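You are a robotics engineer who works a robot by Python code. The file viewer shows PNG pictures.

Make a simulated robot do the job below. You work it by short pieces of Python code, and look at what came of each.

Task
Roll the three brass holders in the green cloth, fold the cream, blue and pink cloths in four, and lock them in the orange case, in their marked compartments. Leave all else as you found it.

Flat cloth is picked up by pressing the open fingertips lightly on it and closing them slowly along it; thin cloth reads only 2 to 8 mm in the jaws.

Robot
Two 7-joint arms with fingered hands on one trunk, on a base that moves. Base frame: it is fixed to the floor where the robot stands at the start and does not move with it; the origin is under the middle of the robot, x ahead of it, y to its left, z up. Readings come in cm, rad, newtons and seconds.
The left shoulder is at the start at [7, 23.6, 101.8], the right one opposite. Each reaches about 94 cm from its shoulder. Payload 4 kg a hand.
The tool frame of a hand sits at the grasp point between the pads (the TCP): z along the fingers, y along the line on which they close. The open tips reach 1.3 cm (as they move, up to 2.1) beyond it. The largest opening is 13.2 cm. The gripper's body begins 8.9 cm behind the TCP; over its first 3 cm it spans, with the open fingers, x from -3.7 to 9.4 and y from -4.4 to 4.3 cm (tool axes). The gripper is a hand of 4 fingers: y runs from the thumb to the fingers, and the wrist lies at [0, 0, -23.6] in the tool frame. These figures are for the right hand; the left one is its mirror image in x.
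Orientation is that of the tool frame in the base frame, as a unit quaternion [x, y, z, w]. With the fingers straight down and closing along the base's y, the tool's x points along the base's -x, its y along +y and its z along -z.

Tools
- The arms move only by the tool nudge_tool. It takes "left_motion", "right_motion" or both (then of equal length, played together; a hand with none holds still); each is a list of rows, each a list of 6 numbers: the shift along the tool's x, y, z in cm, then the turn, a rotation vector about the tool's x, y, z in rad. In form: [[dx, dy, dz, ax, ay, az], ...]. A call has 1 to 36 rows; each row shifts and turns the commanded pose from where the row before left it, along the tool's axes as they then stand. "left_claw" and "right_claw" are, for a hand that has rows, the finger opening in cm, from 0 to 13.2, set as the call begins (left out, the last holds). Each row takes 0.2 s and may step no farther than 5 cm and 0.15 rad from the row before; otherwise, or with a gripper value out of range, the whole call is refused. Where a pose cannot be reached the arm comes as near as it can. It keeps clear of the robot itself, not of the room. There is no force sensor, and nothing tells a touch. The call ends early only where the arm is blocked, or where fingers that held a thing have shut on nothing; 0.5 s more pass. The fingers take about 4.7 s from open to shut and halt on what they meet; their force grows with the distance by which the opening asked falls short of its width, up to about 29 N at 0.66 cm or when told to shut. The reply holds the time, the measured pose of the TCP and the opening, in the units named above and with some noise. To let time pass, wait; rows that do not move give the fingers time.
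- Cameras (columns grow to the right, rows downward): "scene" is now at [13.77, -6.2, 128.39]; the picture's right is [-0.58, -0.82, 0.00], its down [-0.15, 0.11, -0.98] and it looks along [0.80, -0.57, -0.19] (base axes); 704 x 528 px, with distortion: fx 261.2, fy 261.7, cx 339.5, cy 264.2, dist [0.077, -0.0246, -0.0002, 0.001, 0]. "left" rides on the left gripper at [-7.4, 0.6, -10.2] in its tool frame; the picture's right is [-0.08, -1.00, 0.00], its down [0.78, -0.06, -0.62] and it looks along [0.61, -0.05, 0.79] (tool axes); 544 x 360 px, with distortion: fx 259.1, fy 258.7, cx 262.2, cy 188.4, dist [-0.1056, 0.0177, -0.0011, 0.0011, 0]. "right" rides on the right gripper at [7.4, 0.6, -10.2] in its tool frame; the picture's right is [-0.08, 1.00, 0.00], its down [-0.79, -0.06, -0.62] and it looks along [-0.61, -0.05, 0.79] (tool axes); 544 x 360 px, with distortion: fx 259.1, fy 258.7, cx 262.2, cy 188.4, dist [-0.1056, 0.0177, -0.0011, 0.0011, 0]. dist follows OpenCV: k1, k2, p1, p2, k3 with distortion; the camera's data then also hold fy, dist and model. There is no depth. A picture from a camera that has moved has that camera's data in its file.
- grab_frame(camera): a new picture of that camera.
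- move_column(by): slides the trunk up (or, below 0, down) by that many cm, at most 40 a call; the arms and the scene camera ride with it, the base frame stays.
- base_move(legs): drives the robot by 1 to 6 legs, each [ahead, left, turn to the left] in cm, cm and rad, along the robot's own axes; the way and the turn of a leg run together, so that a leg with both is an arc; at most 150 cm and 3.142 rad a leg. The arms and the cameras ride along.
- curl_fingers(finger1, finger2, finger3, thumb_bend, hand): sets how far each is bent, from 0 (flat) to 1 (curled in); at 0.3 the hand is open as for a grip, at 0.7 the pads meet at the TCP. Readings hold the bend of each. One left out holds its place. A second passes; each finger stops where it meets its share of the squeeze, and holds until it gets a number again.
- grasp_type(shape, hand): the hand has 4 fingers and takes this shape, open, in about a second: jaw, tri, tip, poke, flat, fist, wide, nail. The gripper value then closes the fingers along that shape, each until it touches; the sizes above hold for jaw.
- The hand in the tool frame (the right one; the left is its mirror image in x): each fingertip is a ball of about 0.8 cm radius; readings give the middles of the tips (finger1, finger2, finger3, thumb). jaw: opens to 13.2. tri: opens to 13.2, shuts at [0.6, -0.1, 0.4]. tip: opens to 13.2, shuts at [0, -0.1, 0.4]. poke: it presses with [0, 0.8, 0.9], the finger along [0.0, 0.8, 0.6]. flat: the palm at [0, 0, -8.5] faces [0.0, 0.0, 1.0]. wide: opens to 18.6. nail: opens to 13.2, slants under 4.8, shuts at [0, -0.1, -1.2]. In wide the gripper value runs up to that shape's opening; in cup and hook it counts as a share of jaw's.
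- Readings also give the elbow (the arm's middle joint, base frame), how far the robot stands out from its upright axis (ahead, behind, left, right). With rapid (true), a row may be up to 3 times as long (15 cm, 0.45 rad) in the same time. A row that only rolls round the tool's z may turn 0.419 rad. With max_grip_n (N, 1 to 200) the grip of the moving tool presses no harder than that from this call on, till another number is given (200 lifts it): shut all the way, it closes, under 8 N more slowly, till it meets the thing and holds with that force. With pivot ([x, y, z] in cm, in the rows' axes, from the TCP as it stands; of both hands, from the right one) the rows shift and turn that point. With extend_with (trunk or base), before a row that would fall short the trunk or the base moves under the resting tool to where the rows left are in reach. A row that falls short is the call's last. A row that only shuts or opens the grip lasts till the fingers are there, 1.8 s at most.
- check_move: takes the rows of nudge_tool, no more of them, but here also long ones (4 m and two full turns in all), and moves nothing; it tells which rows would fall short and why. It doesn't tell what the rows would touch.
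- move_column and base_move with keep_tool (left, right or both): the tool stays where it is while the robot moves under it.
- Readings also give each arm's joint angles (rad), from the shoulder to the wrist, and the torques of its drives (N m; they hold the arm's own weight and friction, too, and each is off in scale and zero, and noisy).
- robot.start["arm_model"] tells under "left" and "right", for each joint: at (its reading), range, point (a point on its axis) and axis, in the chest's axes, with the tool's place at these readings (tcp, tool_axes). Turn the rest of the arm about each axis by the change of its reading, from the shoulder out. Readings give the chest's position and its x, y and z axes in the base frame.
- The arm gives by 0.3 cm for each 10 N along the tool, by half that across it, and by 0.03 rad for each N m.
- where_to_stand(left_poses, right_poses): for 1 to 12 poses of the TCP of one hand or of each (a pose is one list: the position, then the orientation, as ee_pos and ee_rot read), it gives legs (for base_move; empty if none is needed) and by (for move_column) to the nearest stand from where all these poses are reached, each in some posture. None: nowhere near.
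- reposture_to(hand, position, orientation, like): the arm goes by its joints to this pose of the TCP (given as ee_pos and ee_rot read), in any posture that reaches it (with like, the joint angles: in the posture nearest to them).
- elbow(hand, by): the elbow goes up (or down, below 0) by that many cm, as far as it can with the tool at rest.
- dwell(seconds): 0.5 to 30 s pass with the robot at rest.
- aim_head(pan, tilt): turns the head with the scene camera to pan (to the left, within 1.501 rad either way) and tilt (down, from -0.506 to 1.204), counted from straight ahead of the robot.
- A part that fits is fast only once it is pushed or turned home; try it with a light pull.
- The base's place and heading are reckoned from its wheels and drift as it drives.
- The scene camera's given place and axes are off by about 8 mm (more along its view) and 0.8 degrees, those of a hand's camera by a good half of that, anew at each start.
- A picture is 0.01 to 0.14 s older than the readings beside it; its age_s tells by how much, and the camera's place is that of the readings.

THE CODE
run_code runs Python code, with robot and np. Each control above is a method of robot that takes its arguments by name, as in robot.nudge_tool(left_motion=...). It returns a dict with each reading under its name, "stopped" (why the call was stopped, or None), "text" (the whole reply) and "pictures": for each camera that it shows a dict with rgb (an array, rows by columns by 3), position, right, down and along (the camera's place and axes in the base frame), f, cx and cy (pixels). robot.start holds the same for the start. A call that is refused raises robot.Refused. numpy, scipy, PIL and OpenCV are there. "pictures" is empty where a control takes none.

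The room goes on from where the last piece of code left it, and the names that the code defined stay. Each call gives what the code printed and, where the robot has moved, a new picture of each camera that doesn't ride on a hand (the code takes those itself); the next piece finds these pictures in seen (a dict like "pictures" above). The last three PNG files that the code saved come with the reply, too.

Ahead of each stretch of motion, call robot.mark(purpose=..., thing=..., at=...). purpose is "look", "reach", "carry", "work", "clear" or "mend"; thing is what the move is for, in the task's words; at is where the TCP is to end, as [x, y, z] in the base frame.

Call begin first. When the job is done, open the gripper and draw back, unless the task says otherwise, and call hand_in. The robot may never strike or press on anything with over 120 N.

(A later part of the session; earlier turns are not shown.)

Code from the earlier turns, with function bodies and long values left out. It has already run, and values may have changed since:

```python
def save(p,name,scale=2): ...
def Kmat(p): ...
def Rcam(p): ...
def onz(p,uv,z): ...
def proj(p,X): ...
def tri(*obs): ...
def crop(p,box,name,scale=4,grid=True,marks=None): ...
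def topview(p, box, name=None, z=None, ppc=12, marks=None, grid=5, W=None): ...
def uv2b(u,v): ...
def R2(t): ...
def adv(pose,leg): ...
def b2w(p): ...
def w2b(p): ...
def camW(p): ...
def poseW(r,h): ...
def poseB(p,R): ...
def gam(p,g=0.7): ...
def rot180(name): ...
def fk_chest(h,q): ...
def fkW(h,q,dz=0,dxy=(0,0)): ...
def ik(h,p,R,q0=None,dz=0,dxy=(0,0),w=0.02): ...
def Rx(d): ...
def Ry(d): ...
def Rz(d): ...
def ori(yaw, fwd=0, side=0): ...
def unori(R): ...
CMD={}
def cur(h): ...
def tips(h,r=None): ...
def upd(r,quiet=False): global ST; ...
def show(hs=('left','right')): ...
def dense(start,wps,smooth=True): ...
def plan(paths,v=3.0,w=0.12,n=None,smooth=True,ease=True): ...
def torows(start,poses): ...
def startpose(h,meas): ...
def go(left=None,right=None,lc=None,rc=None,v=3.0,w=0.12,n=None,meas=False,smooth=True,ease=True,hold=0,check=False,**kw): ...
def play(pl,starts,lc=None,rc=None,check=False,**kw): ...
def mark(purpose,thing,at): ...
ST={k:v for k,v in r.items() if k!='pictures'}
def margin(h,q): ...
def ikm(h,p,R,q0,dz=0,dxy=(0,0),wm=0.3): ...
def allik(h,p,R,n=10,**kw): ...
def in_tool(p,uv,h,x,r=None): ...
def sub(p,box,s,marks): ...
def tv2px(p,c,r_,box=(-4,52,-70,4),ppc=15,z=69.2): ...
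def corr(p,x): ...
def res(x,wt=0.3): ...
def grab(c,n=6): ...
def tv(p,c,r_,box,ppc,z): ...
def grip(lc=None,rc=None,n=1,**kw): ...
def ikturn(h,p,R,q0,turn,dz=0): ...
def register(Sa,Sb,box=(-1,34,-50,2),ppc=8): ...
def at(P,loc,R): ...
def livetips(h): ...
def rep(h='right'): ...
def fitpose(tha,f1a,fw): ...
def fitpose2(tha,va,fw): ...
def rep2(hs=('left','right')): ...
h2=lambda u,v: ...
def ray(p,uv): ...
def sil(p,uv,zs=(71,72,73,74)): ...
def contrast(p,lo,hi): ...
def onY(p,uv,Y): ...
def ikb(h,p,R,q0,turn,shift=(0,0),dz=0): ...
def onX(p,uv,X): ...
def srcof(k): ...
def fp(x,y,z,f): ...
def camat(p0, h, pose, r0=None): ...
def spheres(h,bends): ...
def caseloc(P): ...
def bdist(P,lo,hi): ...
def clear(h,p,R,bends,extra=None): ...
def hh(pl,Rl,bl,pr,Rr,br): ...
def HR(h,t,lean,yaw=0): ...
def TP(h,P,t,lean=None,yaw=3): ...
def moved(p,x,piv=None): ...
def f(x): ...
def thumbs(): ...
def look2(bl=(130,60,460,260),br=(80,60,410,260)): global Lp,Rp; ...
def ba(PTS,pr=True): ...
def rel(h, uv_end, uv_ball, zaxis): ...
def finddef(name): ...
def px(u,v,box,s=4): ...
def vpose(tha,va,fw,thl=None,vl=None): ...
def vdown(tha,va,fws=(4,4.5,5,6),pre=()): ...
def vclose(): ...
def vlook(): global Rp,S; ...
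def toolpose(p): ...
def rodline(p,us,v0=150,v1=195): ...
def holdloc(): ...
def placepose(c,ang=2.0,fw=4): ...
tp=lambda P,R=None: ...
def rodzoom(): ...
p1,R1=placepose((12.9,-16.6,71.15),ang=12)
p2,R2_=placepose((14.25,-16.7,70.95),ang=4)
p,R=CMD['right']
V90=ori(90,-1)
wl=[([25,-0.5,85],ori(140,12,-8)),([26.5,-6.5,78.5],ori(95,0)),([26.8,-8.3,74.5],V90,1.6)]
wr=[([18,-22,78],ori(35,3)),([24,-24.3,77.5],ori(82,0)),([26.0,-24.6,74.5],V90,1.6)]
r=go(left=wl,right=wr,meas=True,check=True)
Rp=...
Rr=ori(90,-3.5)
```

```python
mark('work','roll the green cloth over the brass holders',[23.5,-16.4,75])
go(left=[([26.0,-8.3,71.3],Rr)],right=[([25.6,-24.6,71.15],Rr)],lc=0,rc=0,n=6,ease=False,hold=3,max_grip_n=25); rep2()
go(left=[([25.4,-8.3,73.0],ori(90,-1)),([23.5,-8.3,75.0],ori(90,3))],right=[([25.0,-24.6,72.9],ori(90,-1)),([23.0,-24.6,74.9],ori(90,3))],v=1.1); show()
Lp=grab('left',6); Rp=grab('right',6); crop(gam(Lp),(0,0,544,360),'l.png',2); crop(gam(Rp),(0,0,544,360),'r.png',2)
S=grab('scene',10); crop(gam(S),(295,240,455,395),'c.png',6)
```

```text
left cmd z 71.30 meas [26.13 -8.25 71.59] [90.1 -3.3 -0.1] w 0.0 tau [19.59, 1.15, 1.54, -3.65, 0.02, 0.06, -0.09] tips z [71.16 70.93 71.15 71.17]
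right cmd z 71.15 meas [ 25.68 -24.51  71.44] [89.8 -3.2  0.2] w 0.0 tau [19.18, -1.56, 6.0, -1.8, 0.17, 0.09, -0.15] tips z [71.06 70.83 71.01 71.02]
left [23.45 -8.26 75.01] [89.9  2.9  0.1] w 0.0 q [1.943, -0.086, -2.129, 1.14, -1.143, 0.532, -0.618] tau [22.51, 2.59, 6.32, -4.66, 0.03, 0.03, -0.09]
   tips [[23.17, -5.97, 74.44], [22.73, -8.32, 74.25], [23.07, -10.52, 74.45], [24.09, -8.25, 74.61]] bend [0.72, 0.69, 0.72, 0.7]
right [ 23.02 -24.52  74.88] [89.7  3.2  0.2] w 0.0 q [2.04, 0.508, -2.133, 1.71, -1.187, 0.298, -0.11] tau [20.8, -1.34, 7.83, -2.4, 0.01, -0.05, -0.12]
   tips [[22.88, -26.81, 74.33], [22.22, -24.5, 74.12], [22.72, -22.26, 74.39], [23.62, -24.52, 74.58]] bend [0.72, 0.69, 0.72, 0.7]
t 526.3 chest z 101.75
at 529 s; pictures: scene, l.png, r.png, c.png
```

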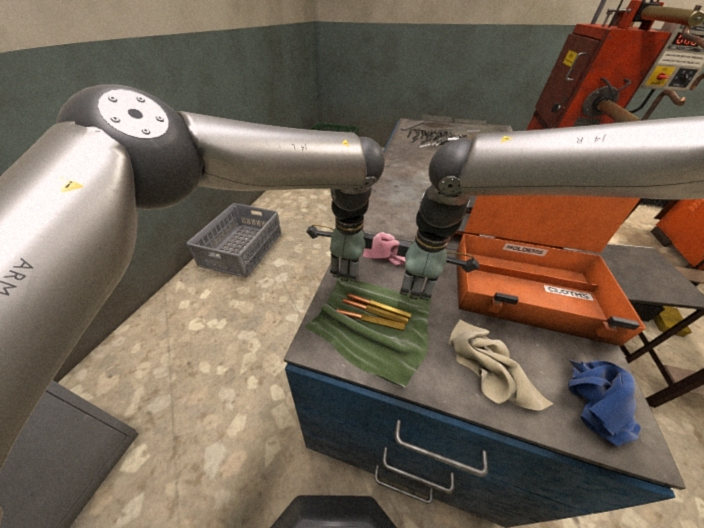

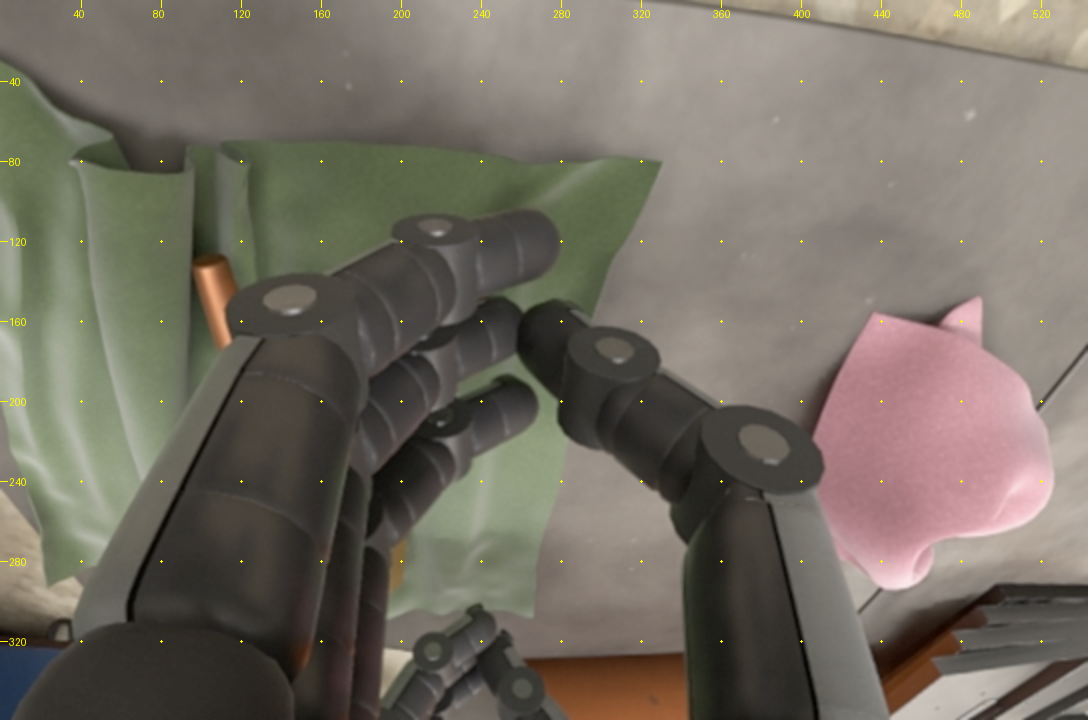

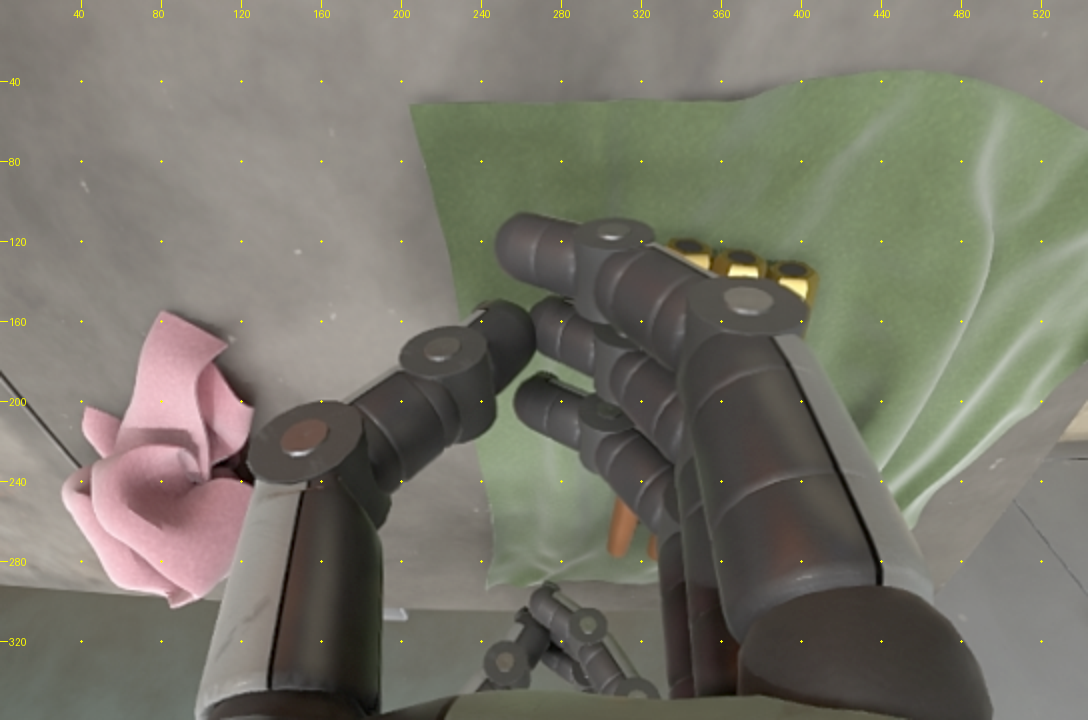

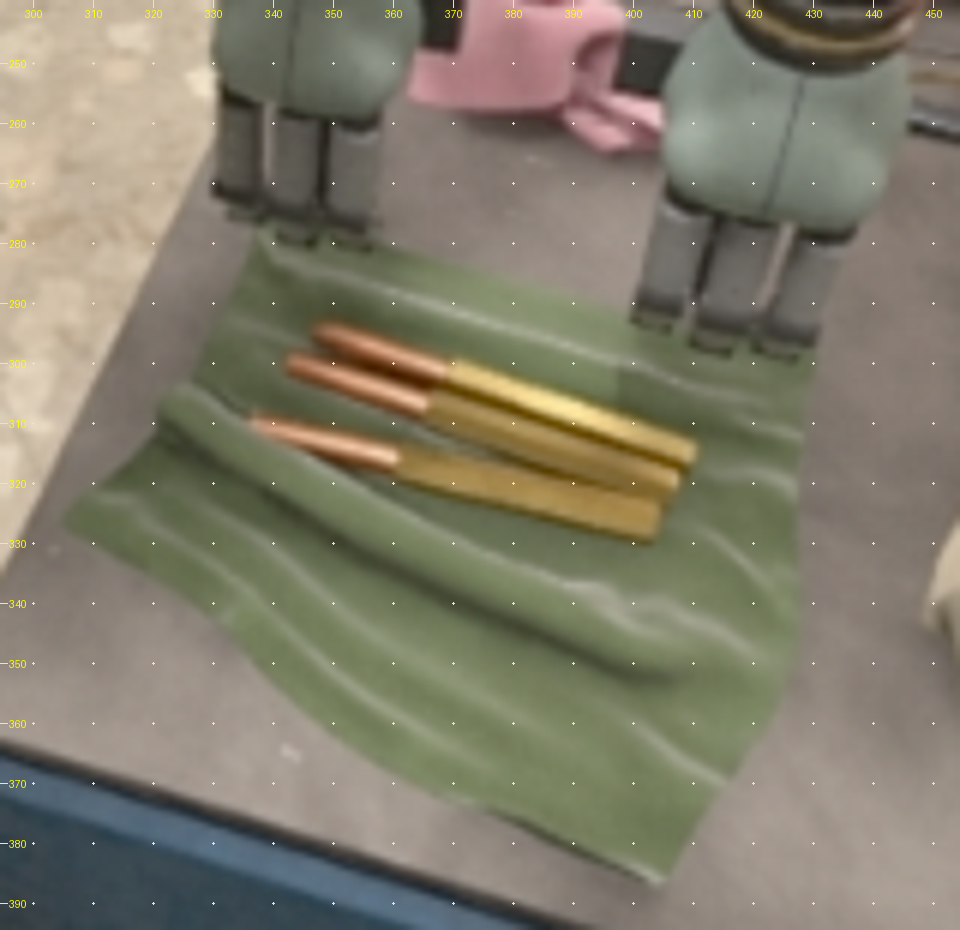

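```python
mark('mend','far corners of the green cloth (pinches missed)',[24.7,-17,71.3])
RL=ori(180,0,1); RR=ori(0,0,-1)
wl=[([24.2,-7.6,75.0],ori(135,1)),([24.9,-8.3,73.0],RL),([24.9,-8.3,71.33],RL,0.45)]
wr=[([23.8,-26,75.0],ori(45,1)),([24.6,-26.1,72.9],RR),([24.6,-26.1,71.17],RR,0.45)]
print([hh(*a[:2],[.6]*4,*b[:2],[.6]*4) for a,b in zip(wl,wr)])
r=go(left=wl,right=wr,check=True,w=0.145)
if 'every row' in r['text']:
    go(left=wl,right=wr,lc=3.0,rc=3.0,w=0.145); rep2()
    Lp=grab('left',6); Rp=grab('right',6); crop(gam(Lp),(100,60,450,300),'l.png',3); crop(gam(Rp),(100,60,450,300),'r.png',3)
```

```text
[6.1, 5.7, 5.7]
16 rows: every row is in reach
left fingertips at the last pose, as now bent (base frame): [[57.5, -19.7, 70.8], [58.9, -17.8, 70.7], [59.3, -15.5, 70.9], [57.6, -17.2, 71.0]]
right fingertips at the last pose, as now bent (base frame): [[73.2, -26.9, 70.7], [73.6, -24.5, 70.5], [75.0, -22.6, 70.8], [74.9, -25.1, 70.9]]
left cmd z 71.33 meas [24.9  -8.32 71.55] [-179.9    0.1    0.8] w 3.1 tau [21.36, 1.56, 4.64, -3.87, -0.02, 0.13, -0.01] tips z [71.05 70.97 70.94 71.29]
right cmd z 71.17 meas [ 24.56 -26.03  71.29] [ 0.2  0.2 -0.7] w 3.07 tau [20.19, -1.1, 7.48, -2.21, 0.07, -0.02, -0.14] tips z [70.68 70.67 70.82 71.  ]
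at 532 s; pictures: scene, l.png, r.png
```

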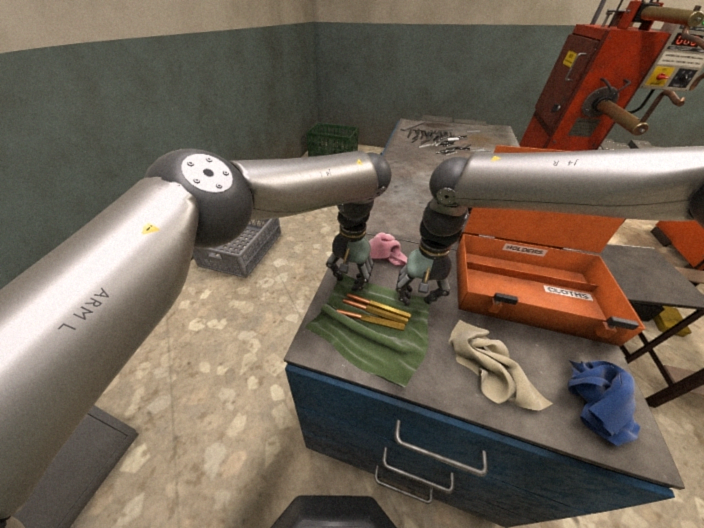

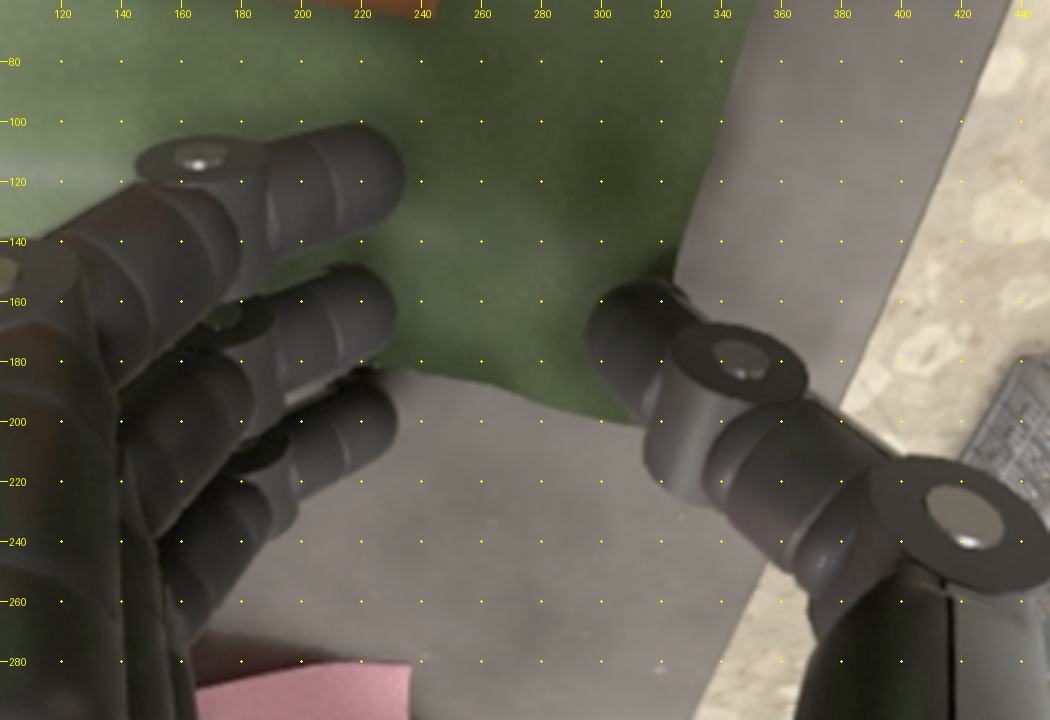

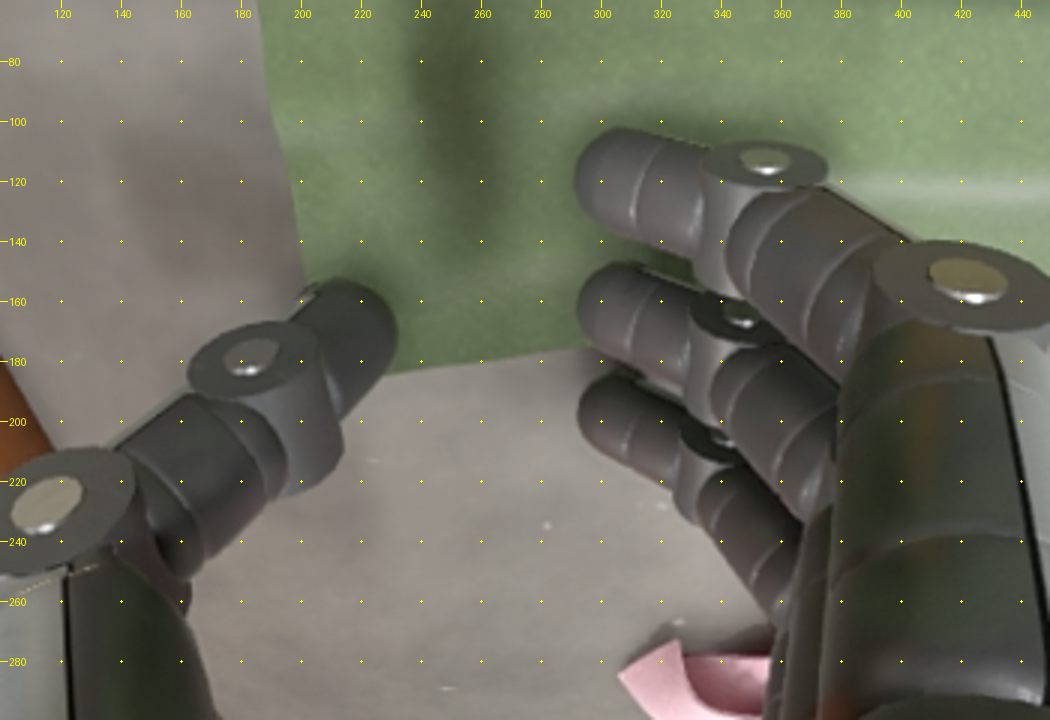

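```python
RL=ori(180,0,-3.5); RR=ori(0,0,3.5)
go(left=[([24.9,-8.3,71.3],RL)],right=[([24.6,-26.1,71.03],RR)],n=1); rep2()
mark('work','pinch the far corners of the green cloth',[24.7,-17,71.3])
go(left=[([24.9,-9.6,71.32],RL)],right=[([24.6,-24.8,71.05],RR)],lc=0,rc=0,n=6,ease=False,hold=3,max_grip_n=25); rep2()
go(left=[([24.3,-9.6,73.4],ori(180,0,-1))],right=[([24.0,-24.8,73.2],ori(0,0,1))],v=0.8); show()
Lp=grab('left',6); Rp=grab('right',6); crop(gam(Lp),(100,20,450,260),'l.png',3); crop(gam(Rp),(100,20,450,260),'r.png',3)
S=grab('scene',10); crop(gam(S),(295,240,455,395),'c.png',6)
```

```text
left cmd z 71.30 meas [24.89 -8.19 71.63] [-179.9    0.2   -3.4] w 3.07 tau [20.37, 1.35, 5.31, -2.11, 0.14, 0.3, 0.06] tips z [71.31 71.22 71.2  71.15]
right cmd z 71.03 meas [ 24.54 -26.06  71.33] [-0.2  0.4  3.3] w 3.07 tau [18.13, -2.07, 7.06, -1.61, 0.47, 0.09, -0.09] tips z [70.88 70.87 71.03 70.87]
left cmd z 71.32 meas [24.86 -9.52 71.61] [-179.9    0.1   -3.6] w 0.0 tau [20.24, 1.08, 5.69, -2.28, 0.38, 0.18, -0.02] tips z [71.27 71.05 71.33 71.25]
right cmd z 71.05 meas [ 24.61 -24.8   71.34] [-0.2  0.3  3.4] w 0.0 tau [17.98, -1.53, 7.11, -1.15, 0.36, 0.0, -0.1] tips z [71.32 70.68 71.31 70.95]
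left [24.25 -9.54 73.42] [-179.9    0.2   -1.2] w 0.0 q [1.827, -0.155, -2.047, 0.916, -1.283, 0.52, 0.794] tau [23.3, 2.07, 5.81, -3.77, 0.23, 0.0, 0.03]
   tips [[21.93, -8.51, 73.45], [24.28, -10.86, 72.53], [26.57, -8.57, 73.47], [24.28, -9.64, 73.65]] bend [0.78, 0.66, 0.78, 0.77]
right [ 23.98 -24.79  73.23] [-0.2 -0.1  1.1] w 0.0 q [1.944, 0.525, -2.065, 1.609, -1.237, 0.311, 1.361] tau [21.13, -1.0, 7.55, -2.06, 0.03, 0.06, -0.12]
   tips [[21.69, -25.98, 73.29], [24.0, -23.86, 72.6], [26.36, -25.56, 73.4], [24.04, -25.39, 72.94]] bend [0.78, 0.68, 0.77, 0.7]
t 536.9 chest z 101.82
at 537 s; pictures: scene, l.png, r.png, c.png
```

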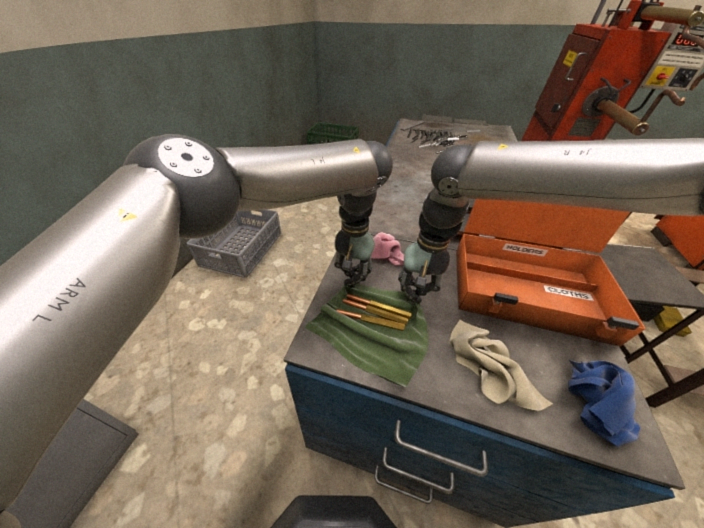

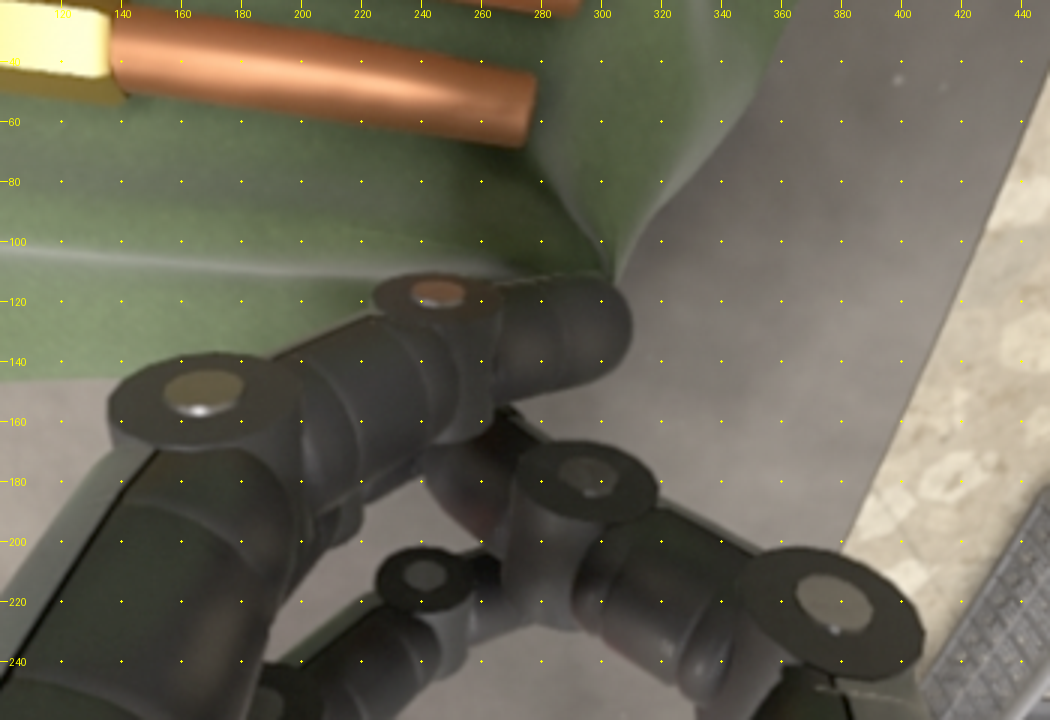

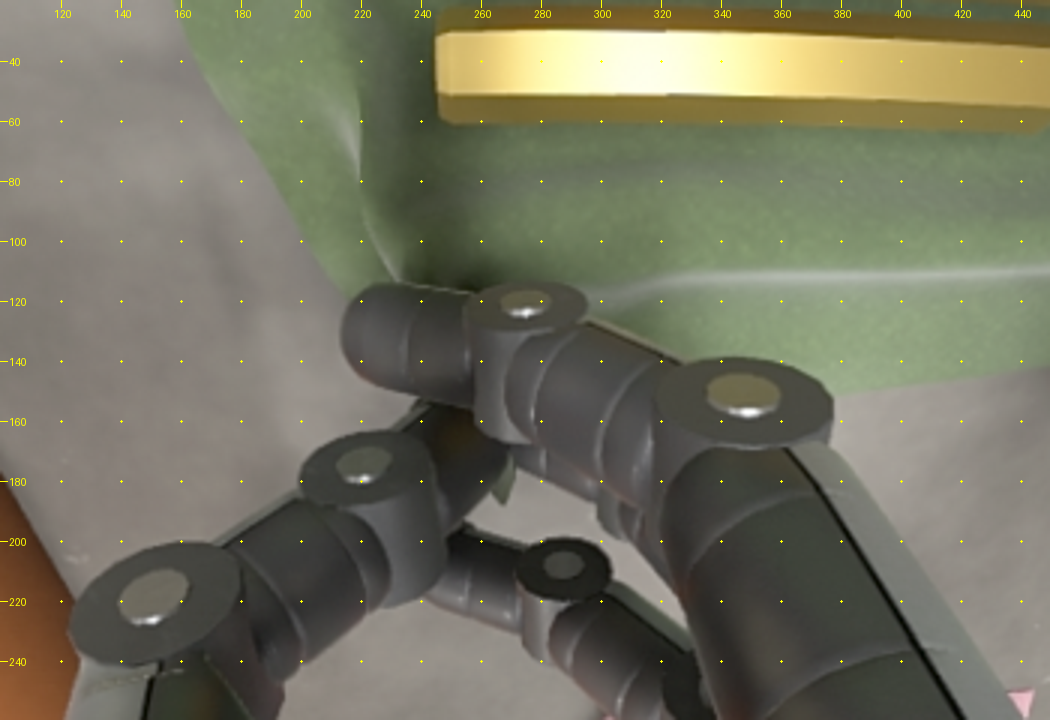

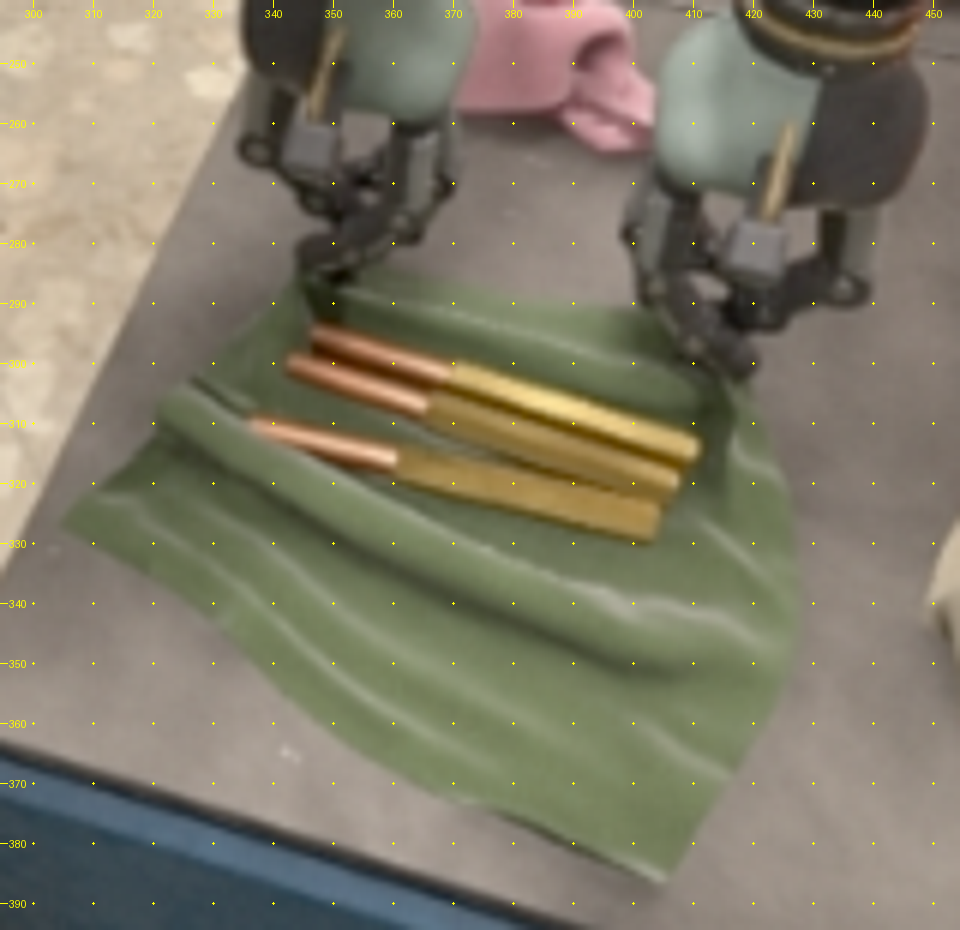

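```python
mark('work','roll the green cloth over the brass holders',[13.6,-17.2,73.3])
RL=ori(180,0,0); RR=ori(0,0,0)
wl=[([22.3,-9.5,75.2],RL),([19,-9.4,75.9],RL),([16,-9.3,75.0],RL),([13.9,-9.3,73.5],RL)]
wr=[([21.8,-24.9,75.2],RR),([18.3,-25.0,76.1],RR),([15.3,-25.1,75.0],RR),([13.1,-25.1,73.4],RR)]
r=go(left=wl,right=wr,check=True)
if 'every row' in r['text']:
    go(left=wl,right=wr,v=1.0); show()
    Lp=grab('left',6); Rp=grab('right',6); crop(gam(Lp),(0,0,544,360),'l.png',2.2); crop(gam(Rp),(0,0,544,360),'r.png',2.2)
    S=grab('scene',10); crop(gam(S),(295,240,455,395),'c.png',6)
```

```text
6 rows: every row is in reach
left fingertips at the last pose, as now bent (base frame): [[52.8, -29.6, 73.5], [55.8, -28.5, 72.6], [54.6, -25.4, 73.6], [54.7, -28.0, 73.7]]
right fingertips at the last pose, as now bent (base frame): [[68.9, -37.6, 73.5], [67.9, -34.6, 72.7], [70.4, -33.2, 73.5], [69.3, -35.2, 73.1]]
left [13.86 -9.25 73.51] [180.   -0.3   0. ] w 0.0 q [1.934, 0.094, -1.981, 1.562, -1.199, 0.363, 1.164] tau [21.3, 1.14, 8.04, -3.18, 0.05, 0.1, -0.04]
   tips [[11.52, -8.06, 73.59], [13.88, -10.55, 72.59], [16.12, -8.13, 73.58], [13.81, -9.45, 73.69]] bend [0.79, 0.65, 0.78, 0.74]
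right [ 13.11 -25.03  73.39] [-0.3 -0.1  0.1] w 0.0 q [2.026, 0.583, -2.063, 2.03, -1.199, 0.236, 1.702] tau [17.77, -1.48, 7.85, -1.96, 0.01, 0.02, -0.07]
   tips [[10.82, -26.21, 73.47], [13.13, -24.11, 72.74], [15.49, -25.8, 73.58], [13.17, -25.64, 73.11]] bend [0.78, 0.68, 0.77, 0.7]
t 540.9 chest z 101.86
at 541 s; pictures: scene, l.png, r.png, c.png
```

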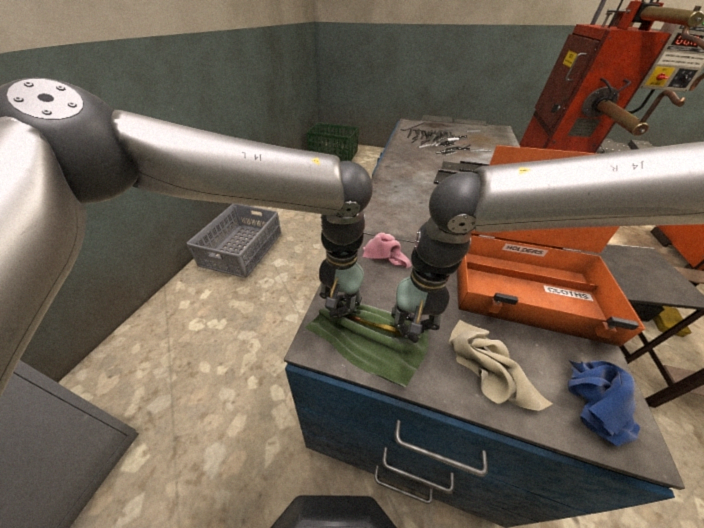

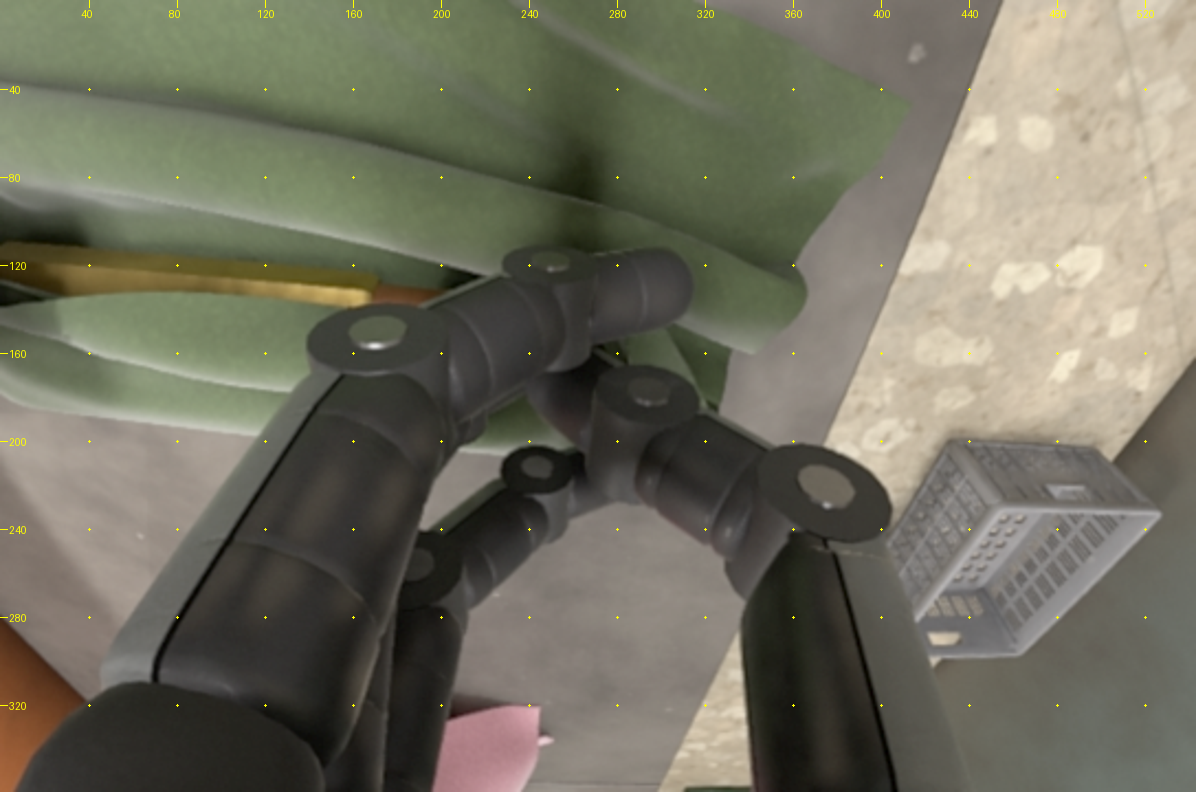

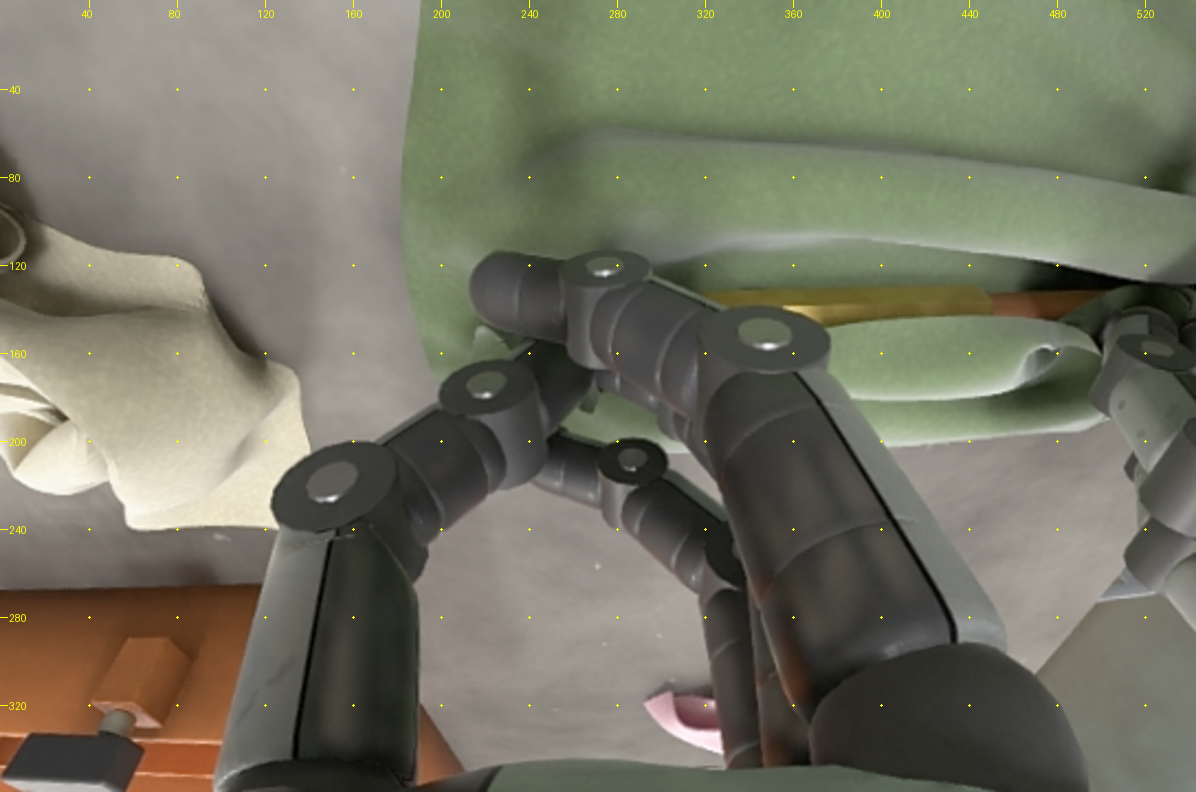

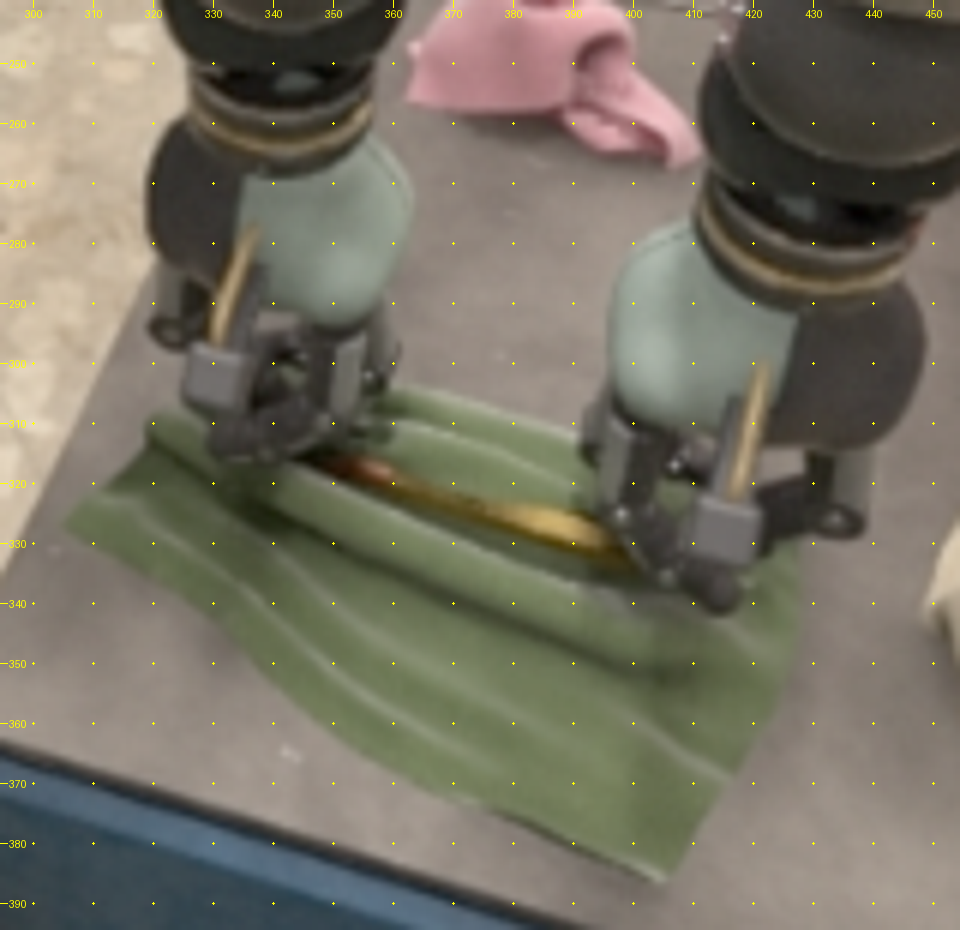

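```python
go(left=[([12.9,-9.3,73.1],RL)],right=[([12.0,-25.1,72.8],RR)],n=2,ease=False)
mark('clear','far flap of the green cloth',[11,-17,77])
go(left=[([12.9,-8.3,73.1],RL,0.14),([12.5,-7.8,74.3],RL,0.4),([10.5,-7.0,77],ori(165,0),1.2)],right=[([12.0,-26.0,72.8],RR,0.14),([11.6,-26.4,74.0],RR,0.4),([9,-26.5,76.7],ori(15,0),1.2)],lc=3.4,rc=3.4,ease=False); show()
Lp=grab('left',6); Rp=grab('right',6); crop(gam(Lp),(0,0,544,360),'l.png',2.2); crop(gam(Rp),(0,0,544,360),'r.png',2.2)
S=grab('scene',10); crop(gam(S),(295,240,455,395),'c.png',6)
```

```text
left [10.39 -6.94 76.97] [165.   -0.1   0.1] w 3.36 q [2.035, 0.206, -1.972, 1.749, -1.196, 0.391, 0.965] tau [19.63, 1.48, 7.98, -3.86, 0.05, 0.21, -0.01]
   tips [[7.46, -8.78, 76.53], [9.69, -9.37, 76.54], [11.93, -9.91, 76.4], [10.99, -4.46, 76.58]] bend [0.59, 0.59, 0.6, 0.6]
right [  8.97 -26.41  76.73] [14.9  0.2 -0.1] w 3.36 q [2.124, 0.632, -2.026, 2.203, -1.223, 0.283, 1.559] tau [15.61, -2.15, 7.49, -2.26, -0.02, 0.12, -0.14]
   tips [[6.16, -24.6, 76.28], [8.28, -24.05, 76.19], [10.56, -23.44, 76.22], [9.64, -28.94, 76.32]] bend [0.6, 0.6, 0.6, 0.6]
t 545.3 chest z 101.89
at 545 s; pictures: scene, l.png, r.png, c.png
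```

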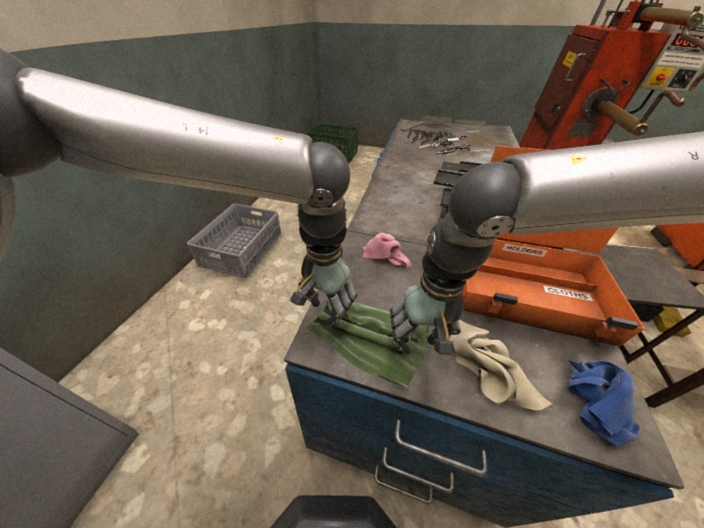

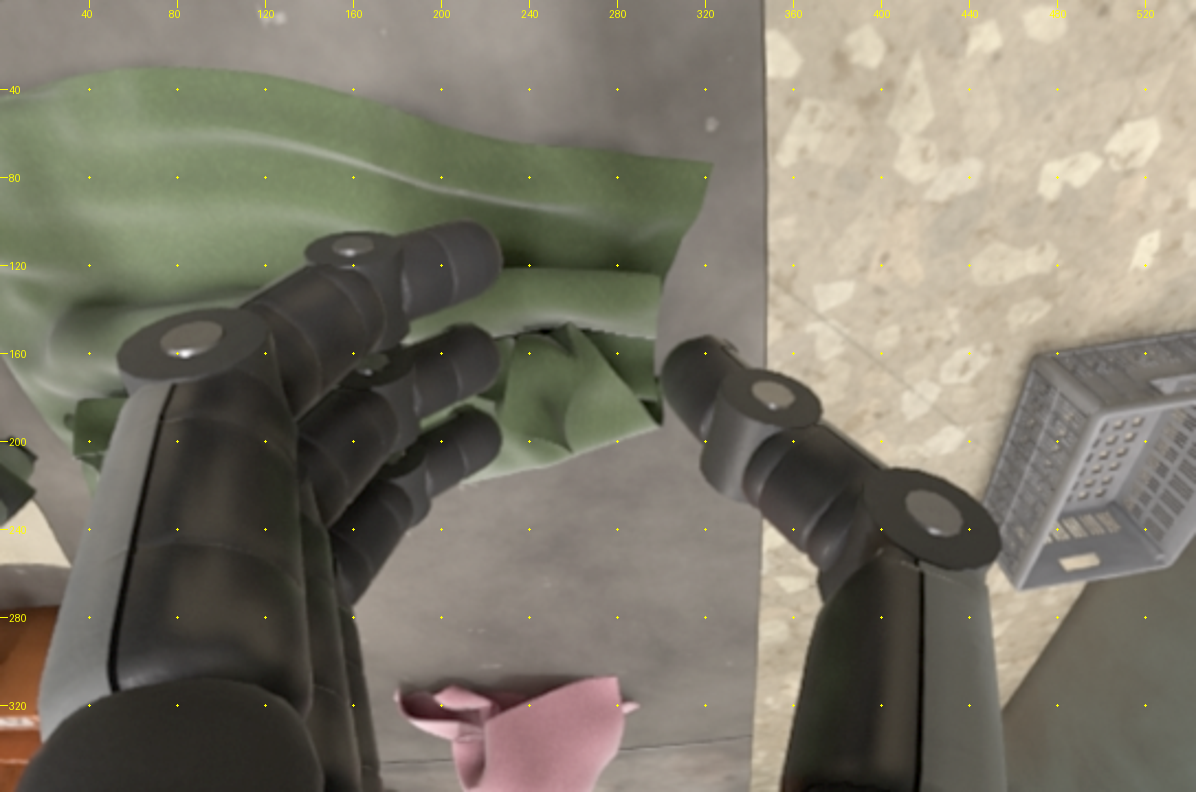

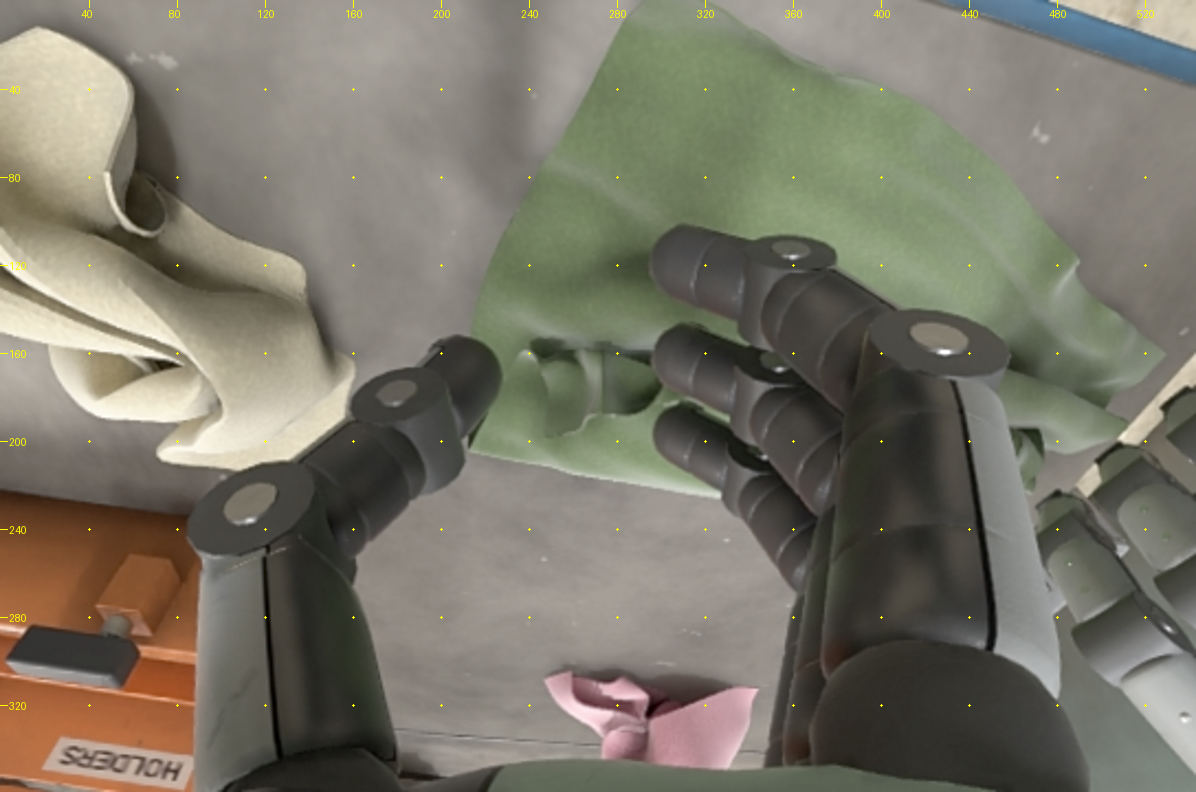

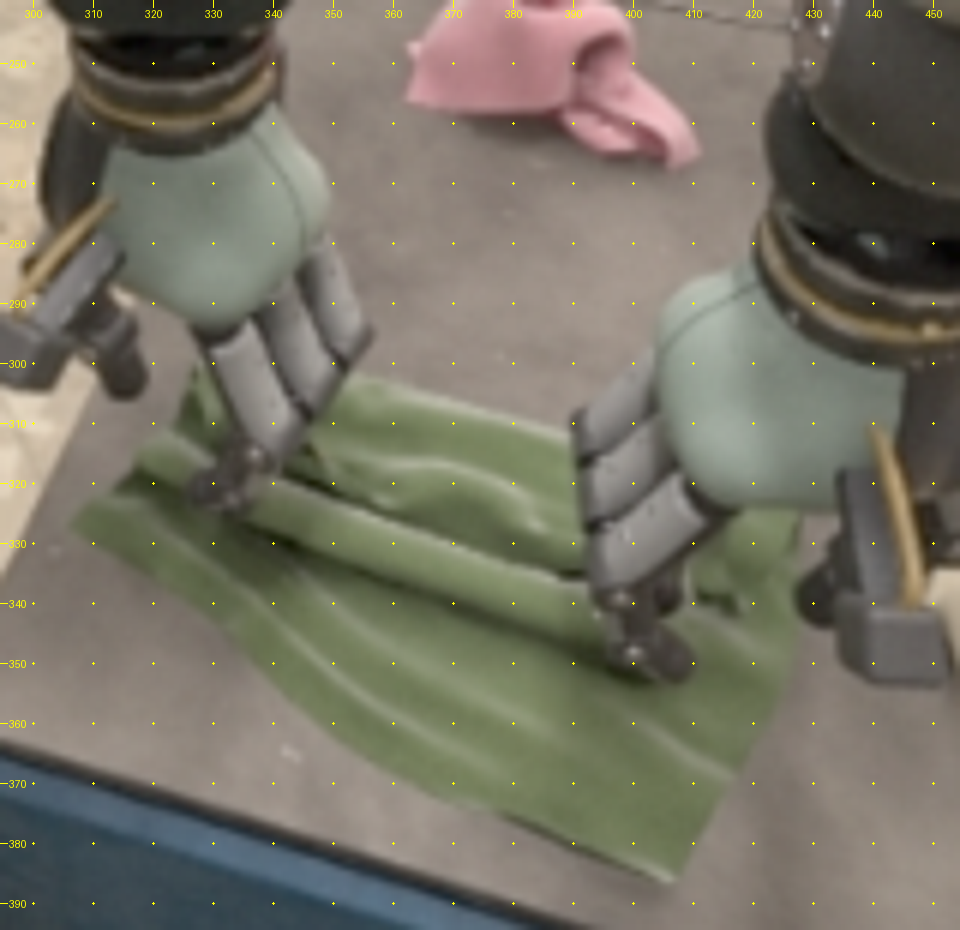

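```python
topview(gam(Lp,0.8),(-1,23,-20,0),'l.png',ppc=44,z=70.1,grid=1); topview(gam(Rp,0.8),(-1,23,-32,-12),'r.png',ppc=44,z=70.1,grid=1)
topview(gam(S,0.75),(-1,24,-33,0),'a.png',ppc=32,z=70.1,grid=2)
```

```text
at 545 s; pictures: l.png, r.png, a.png
```

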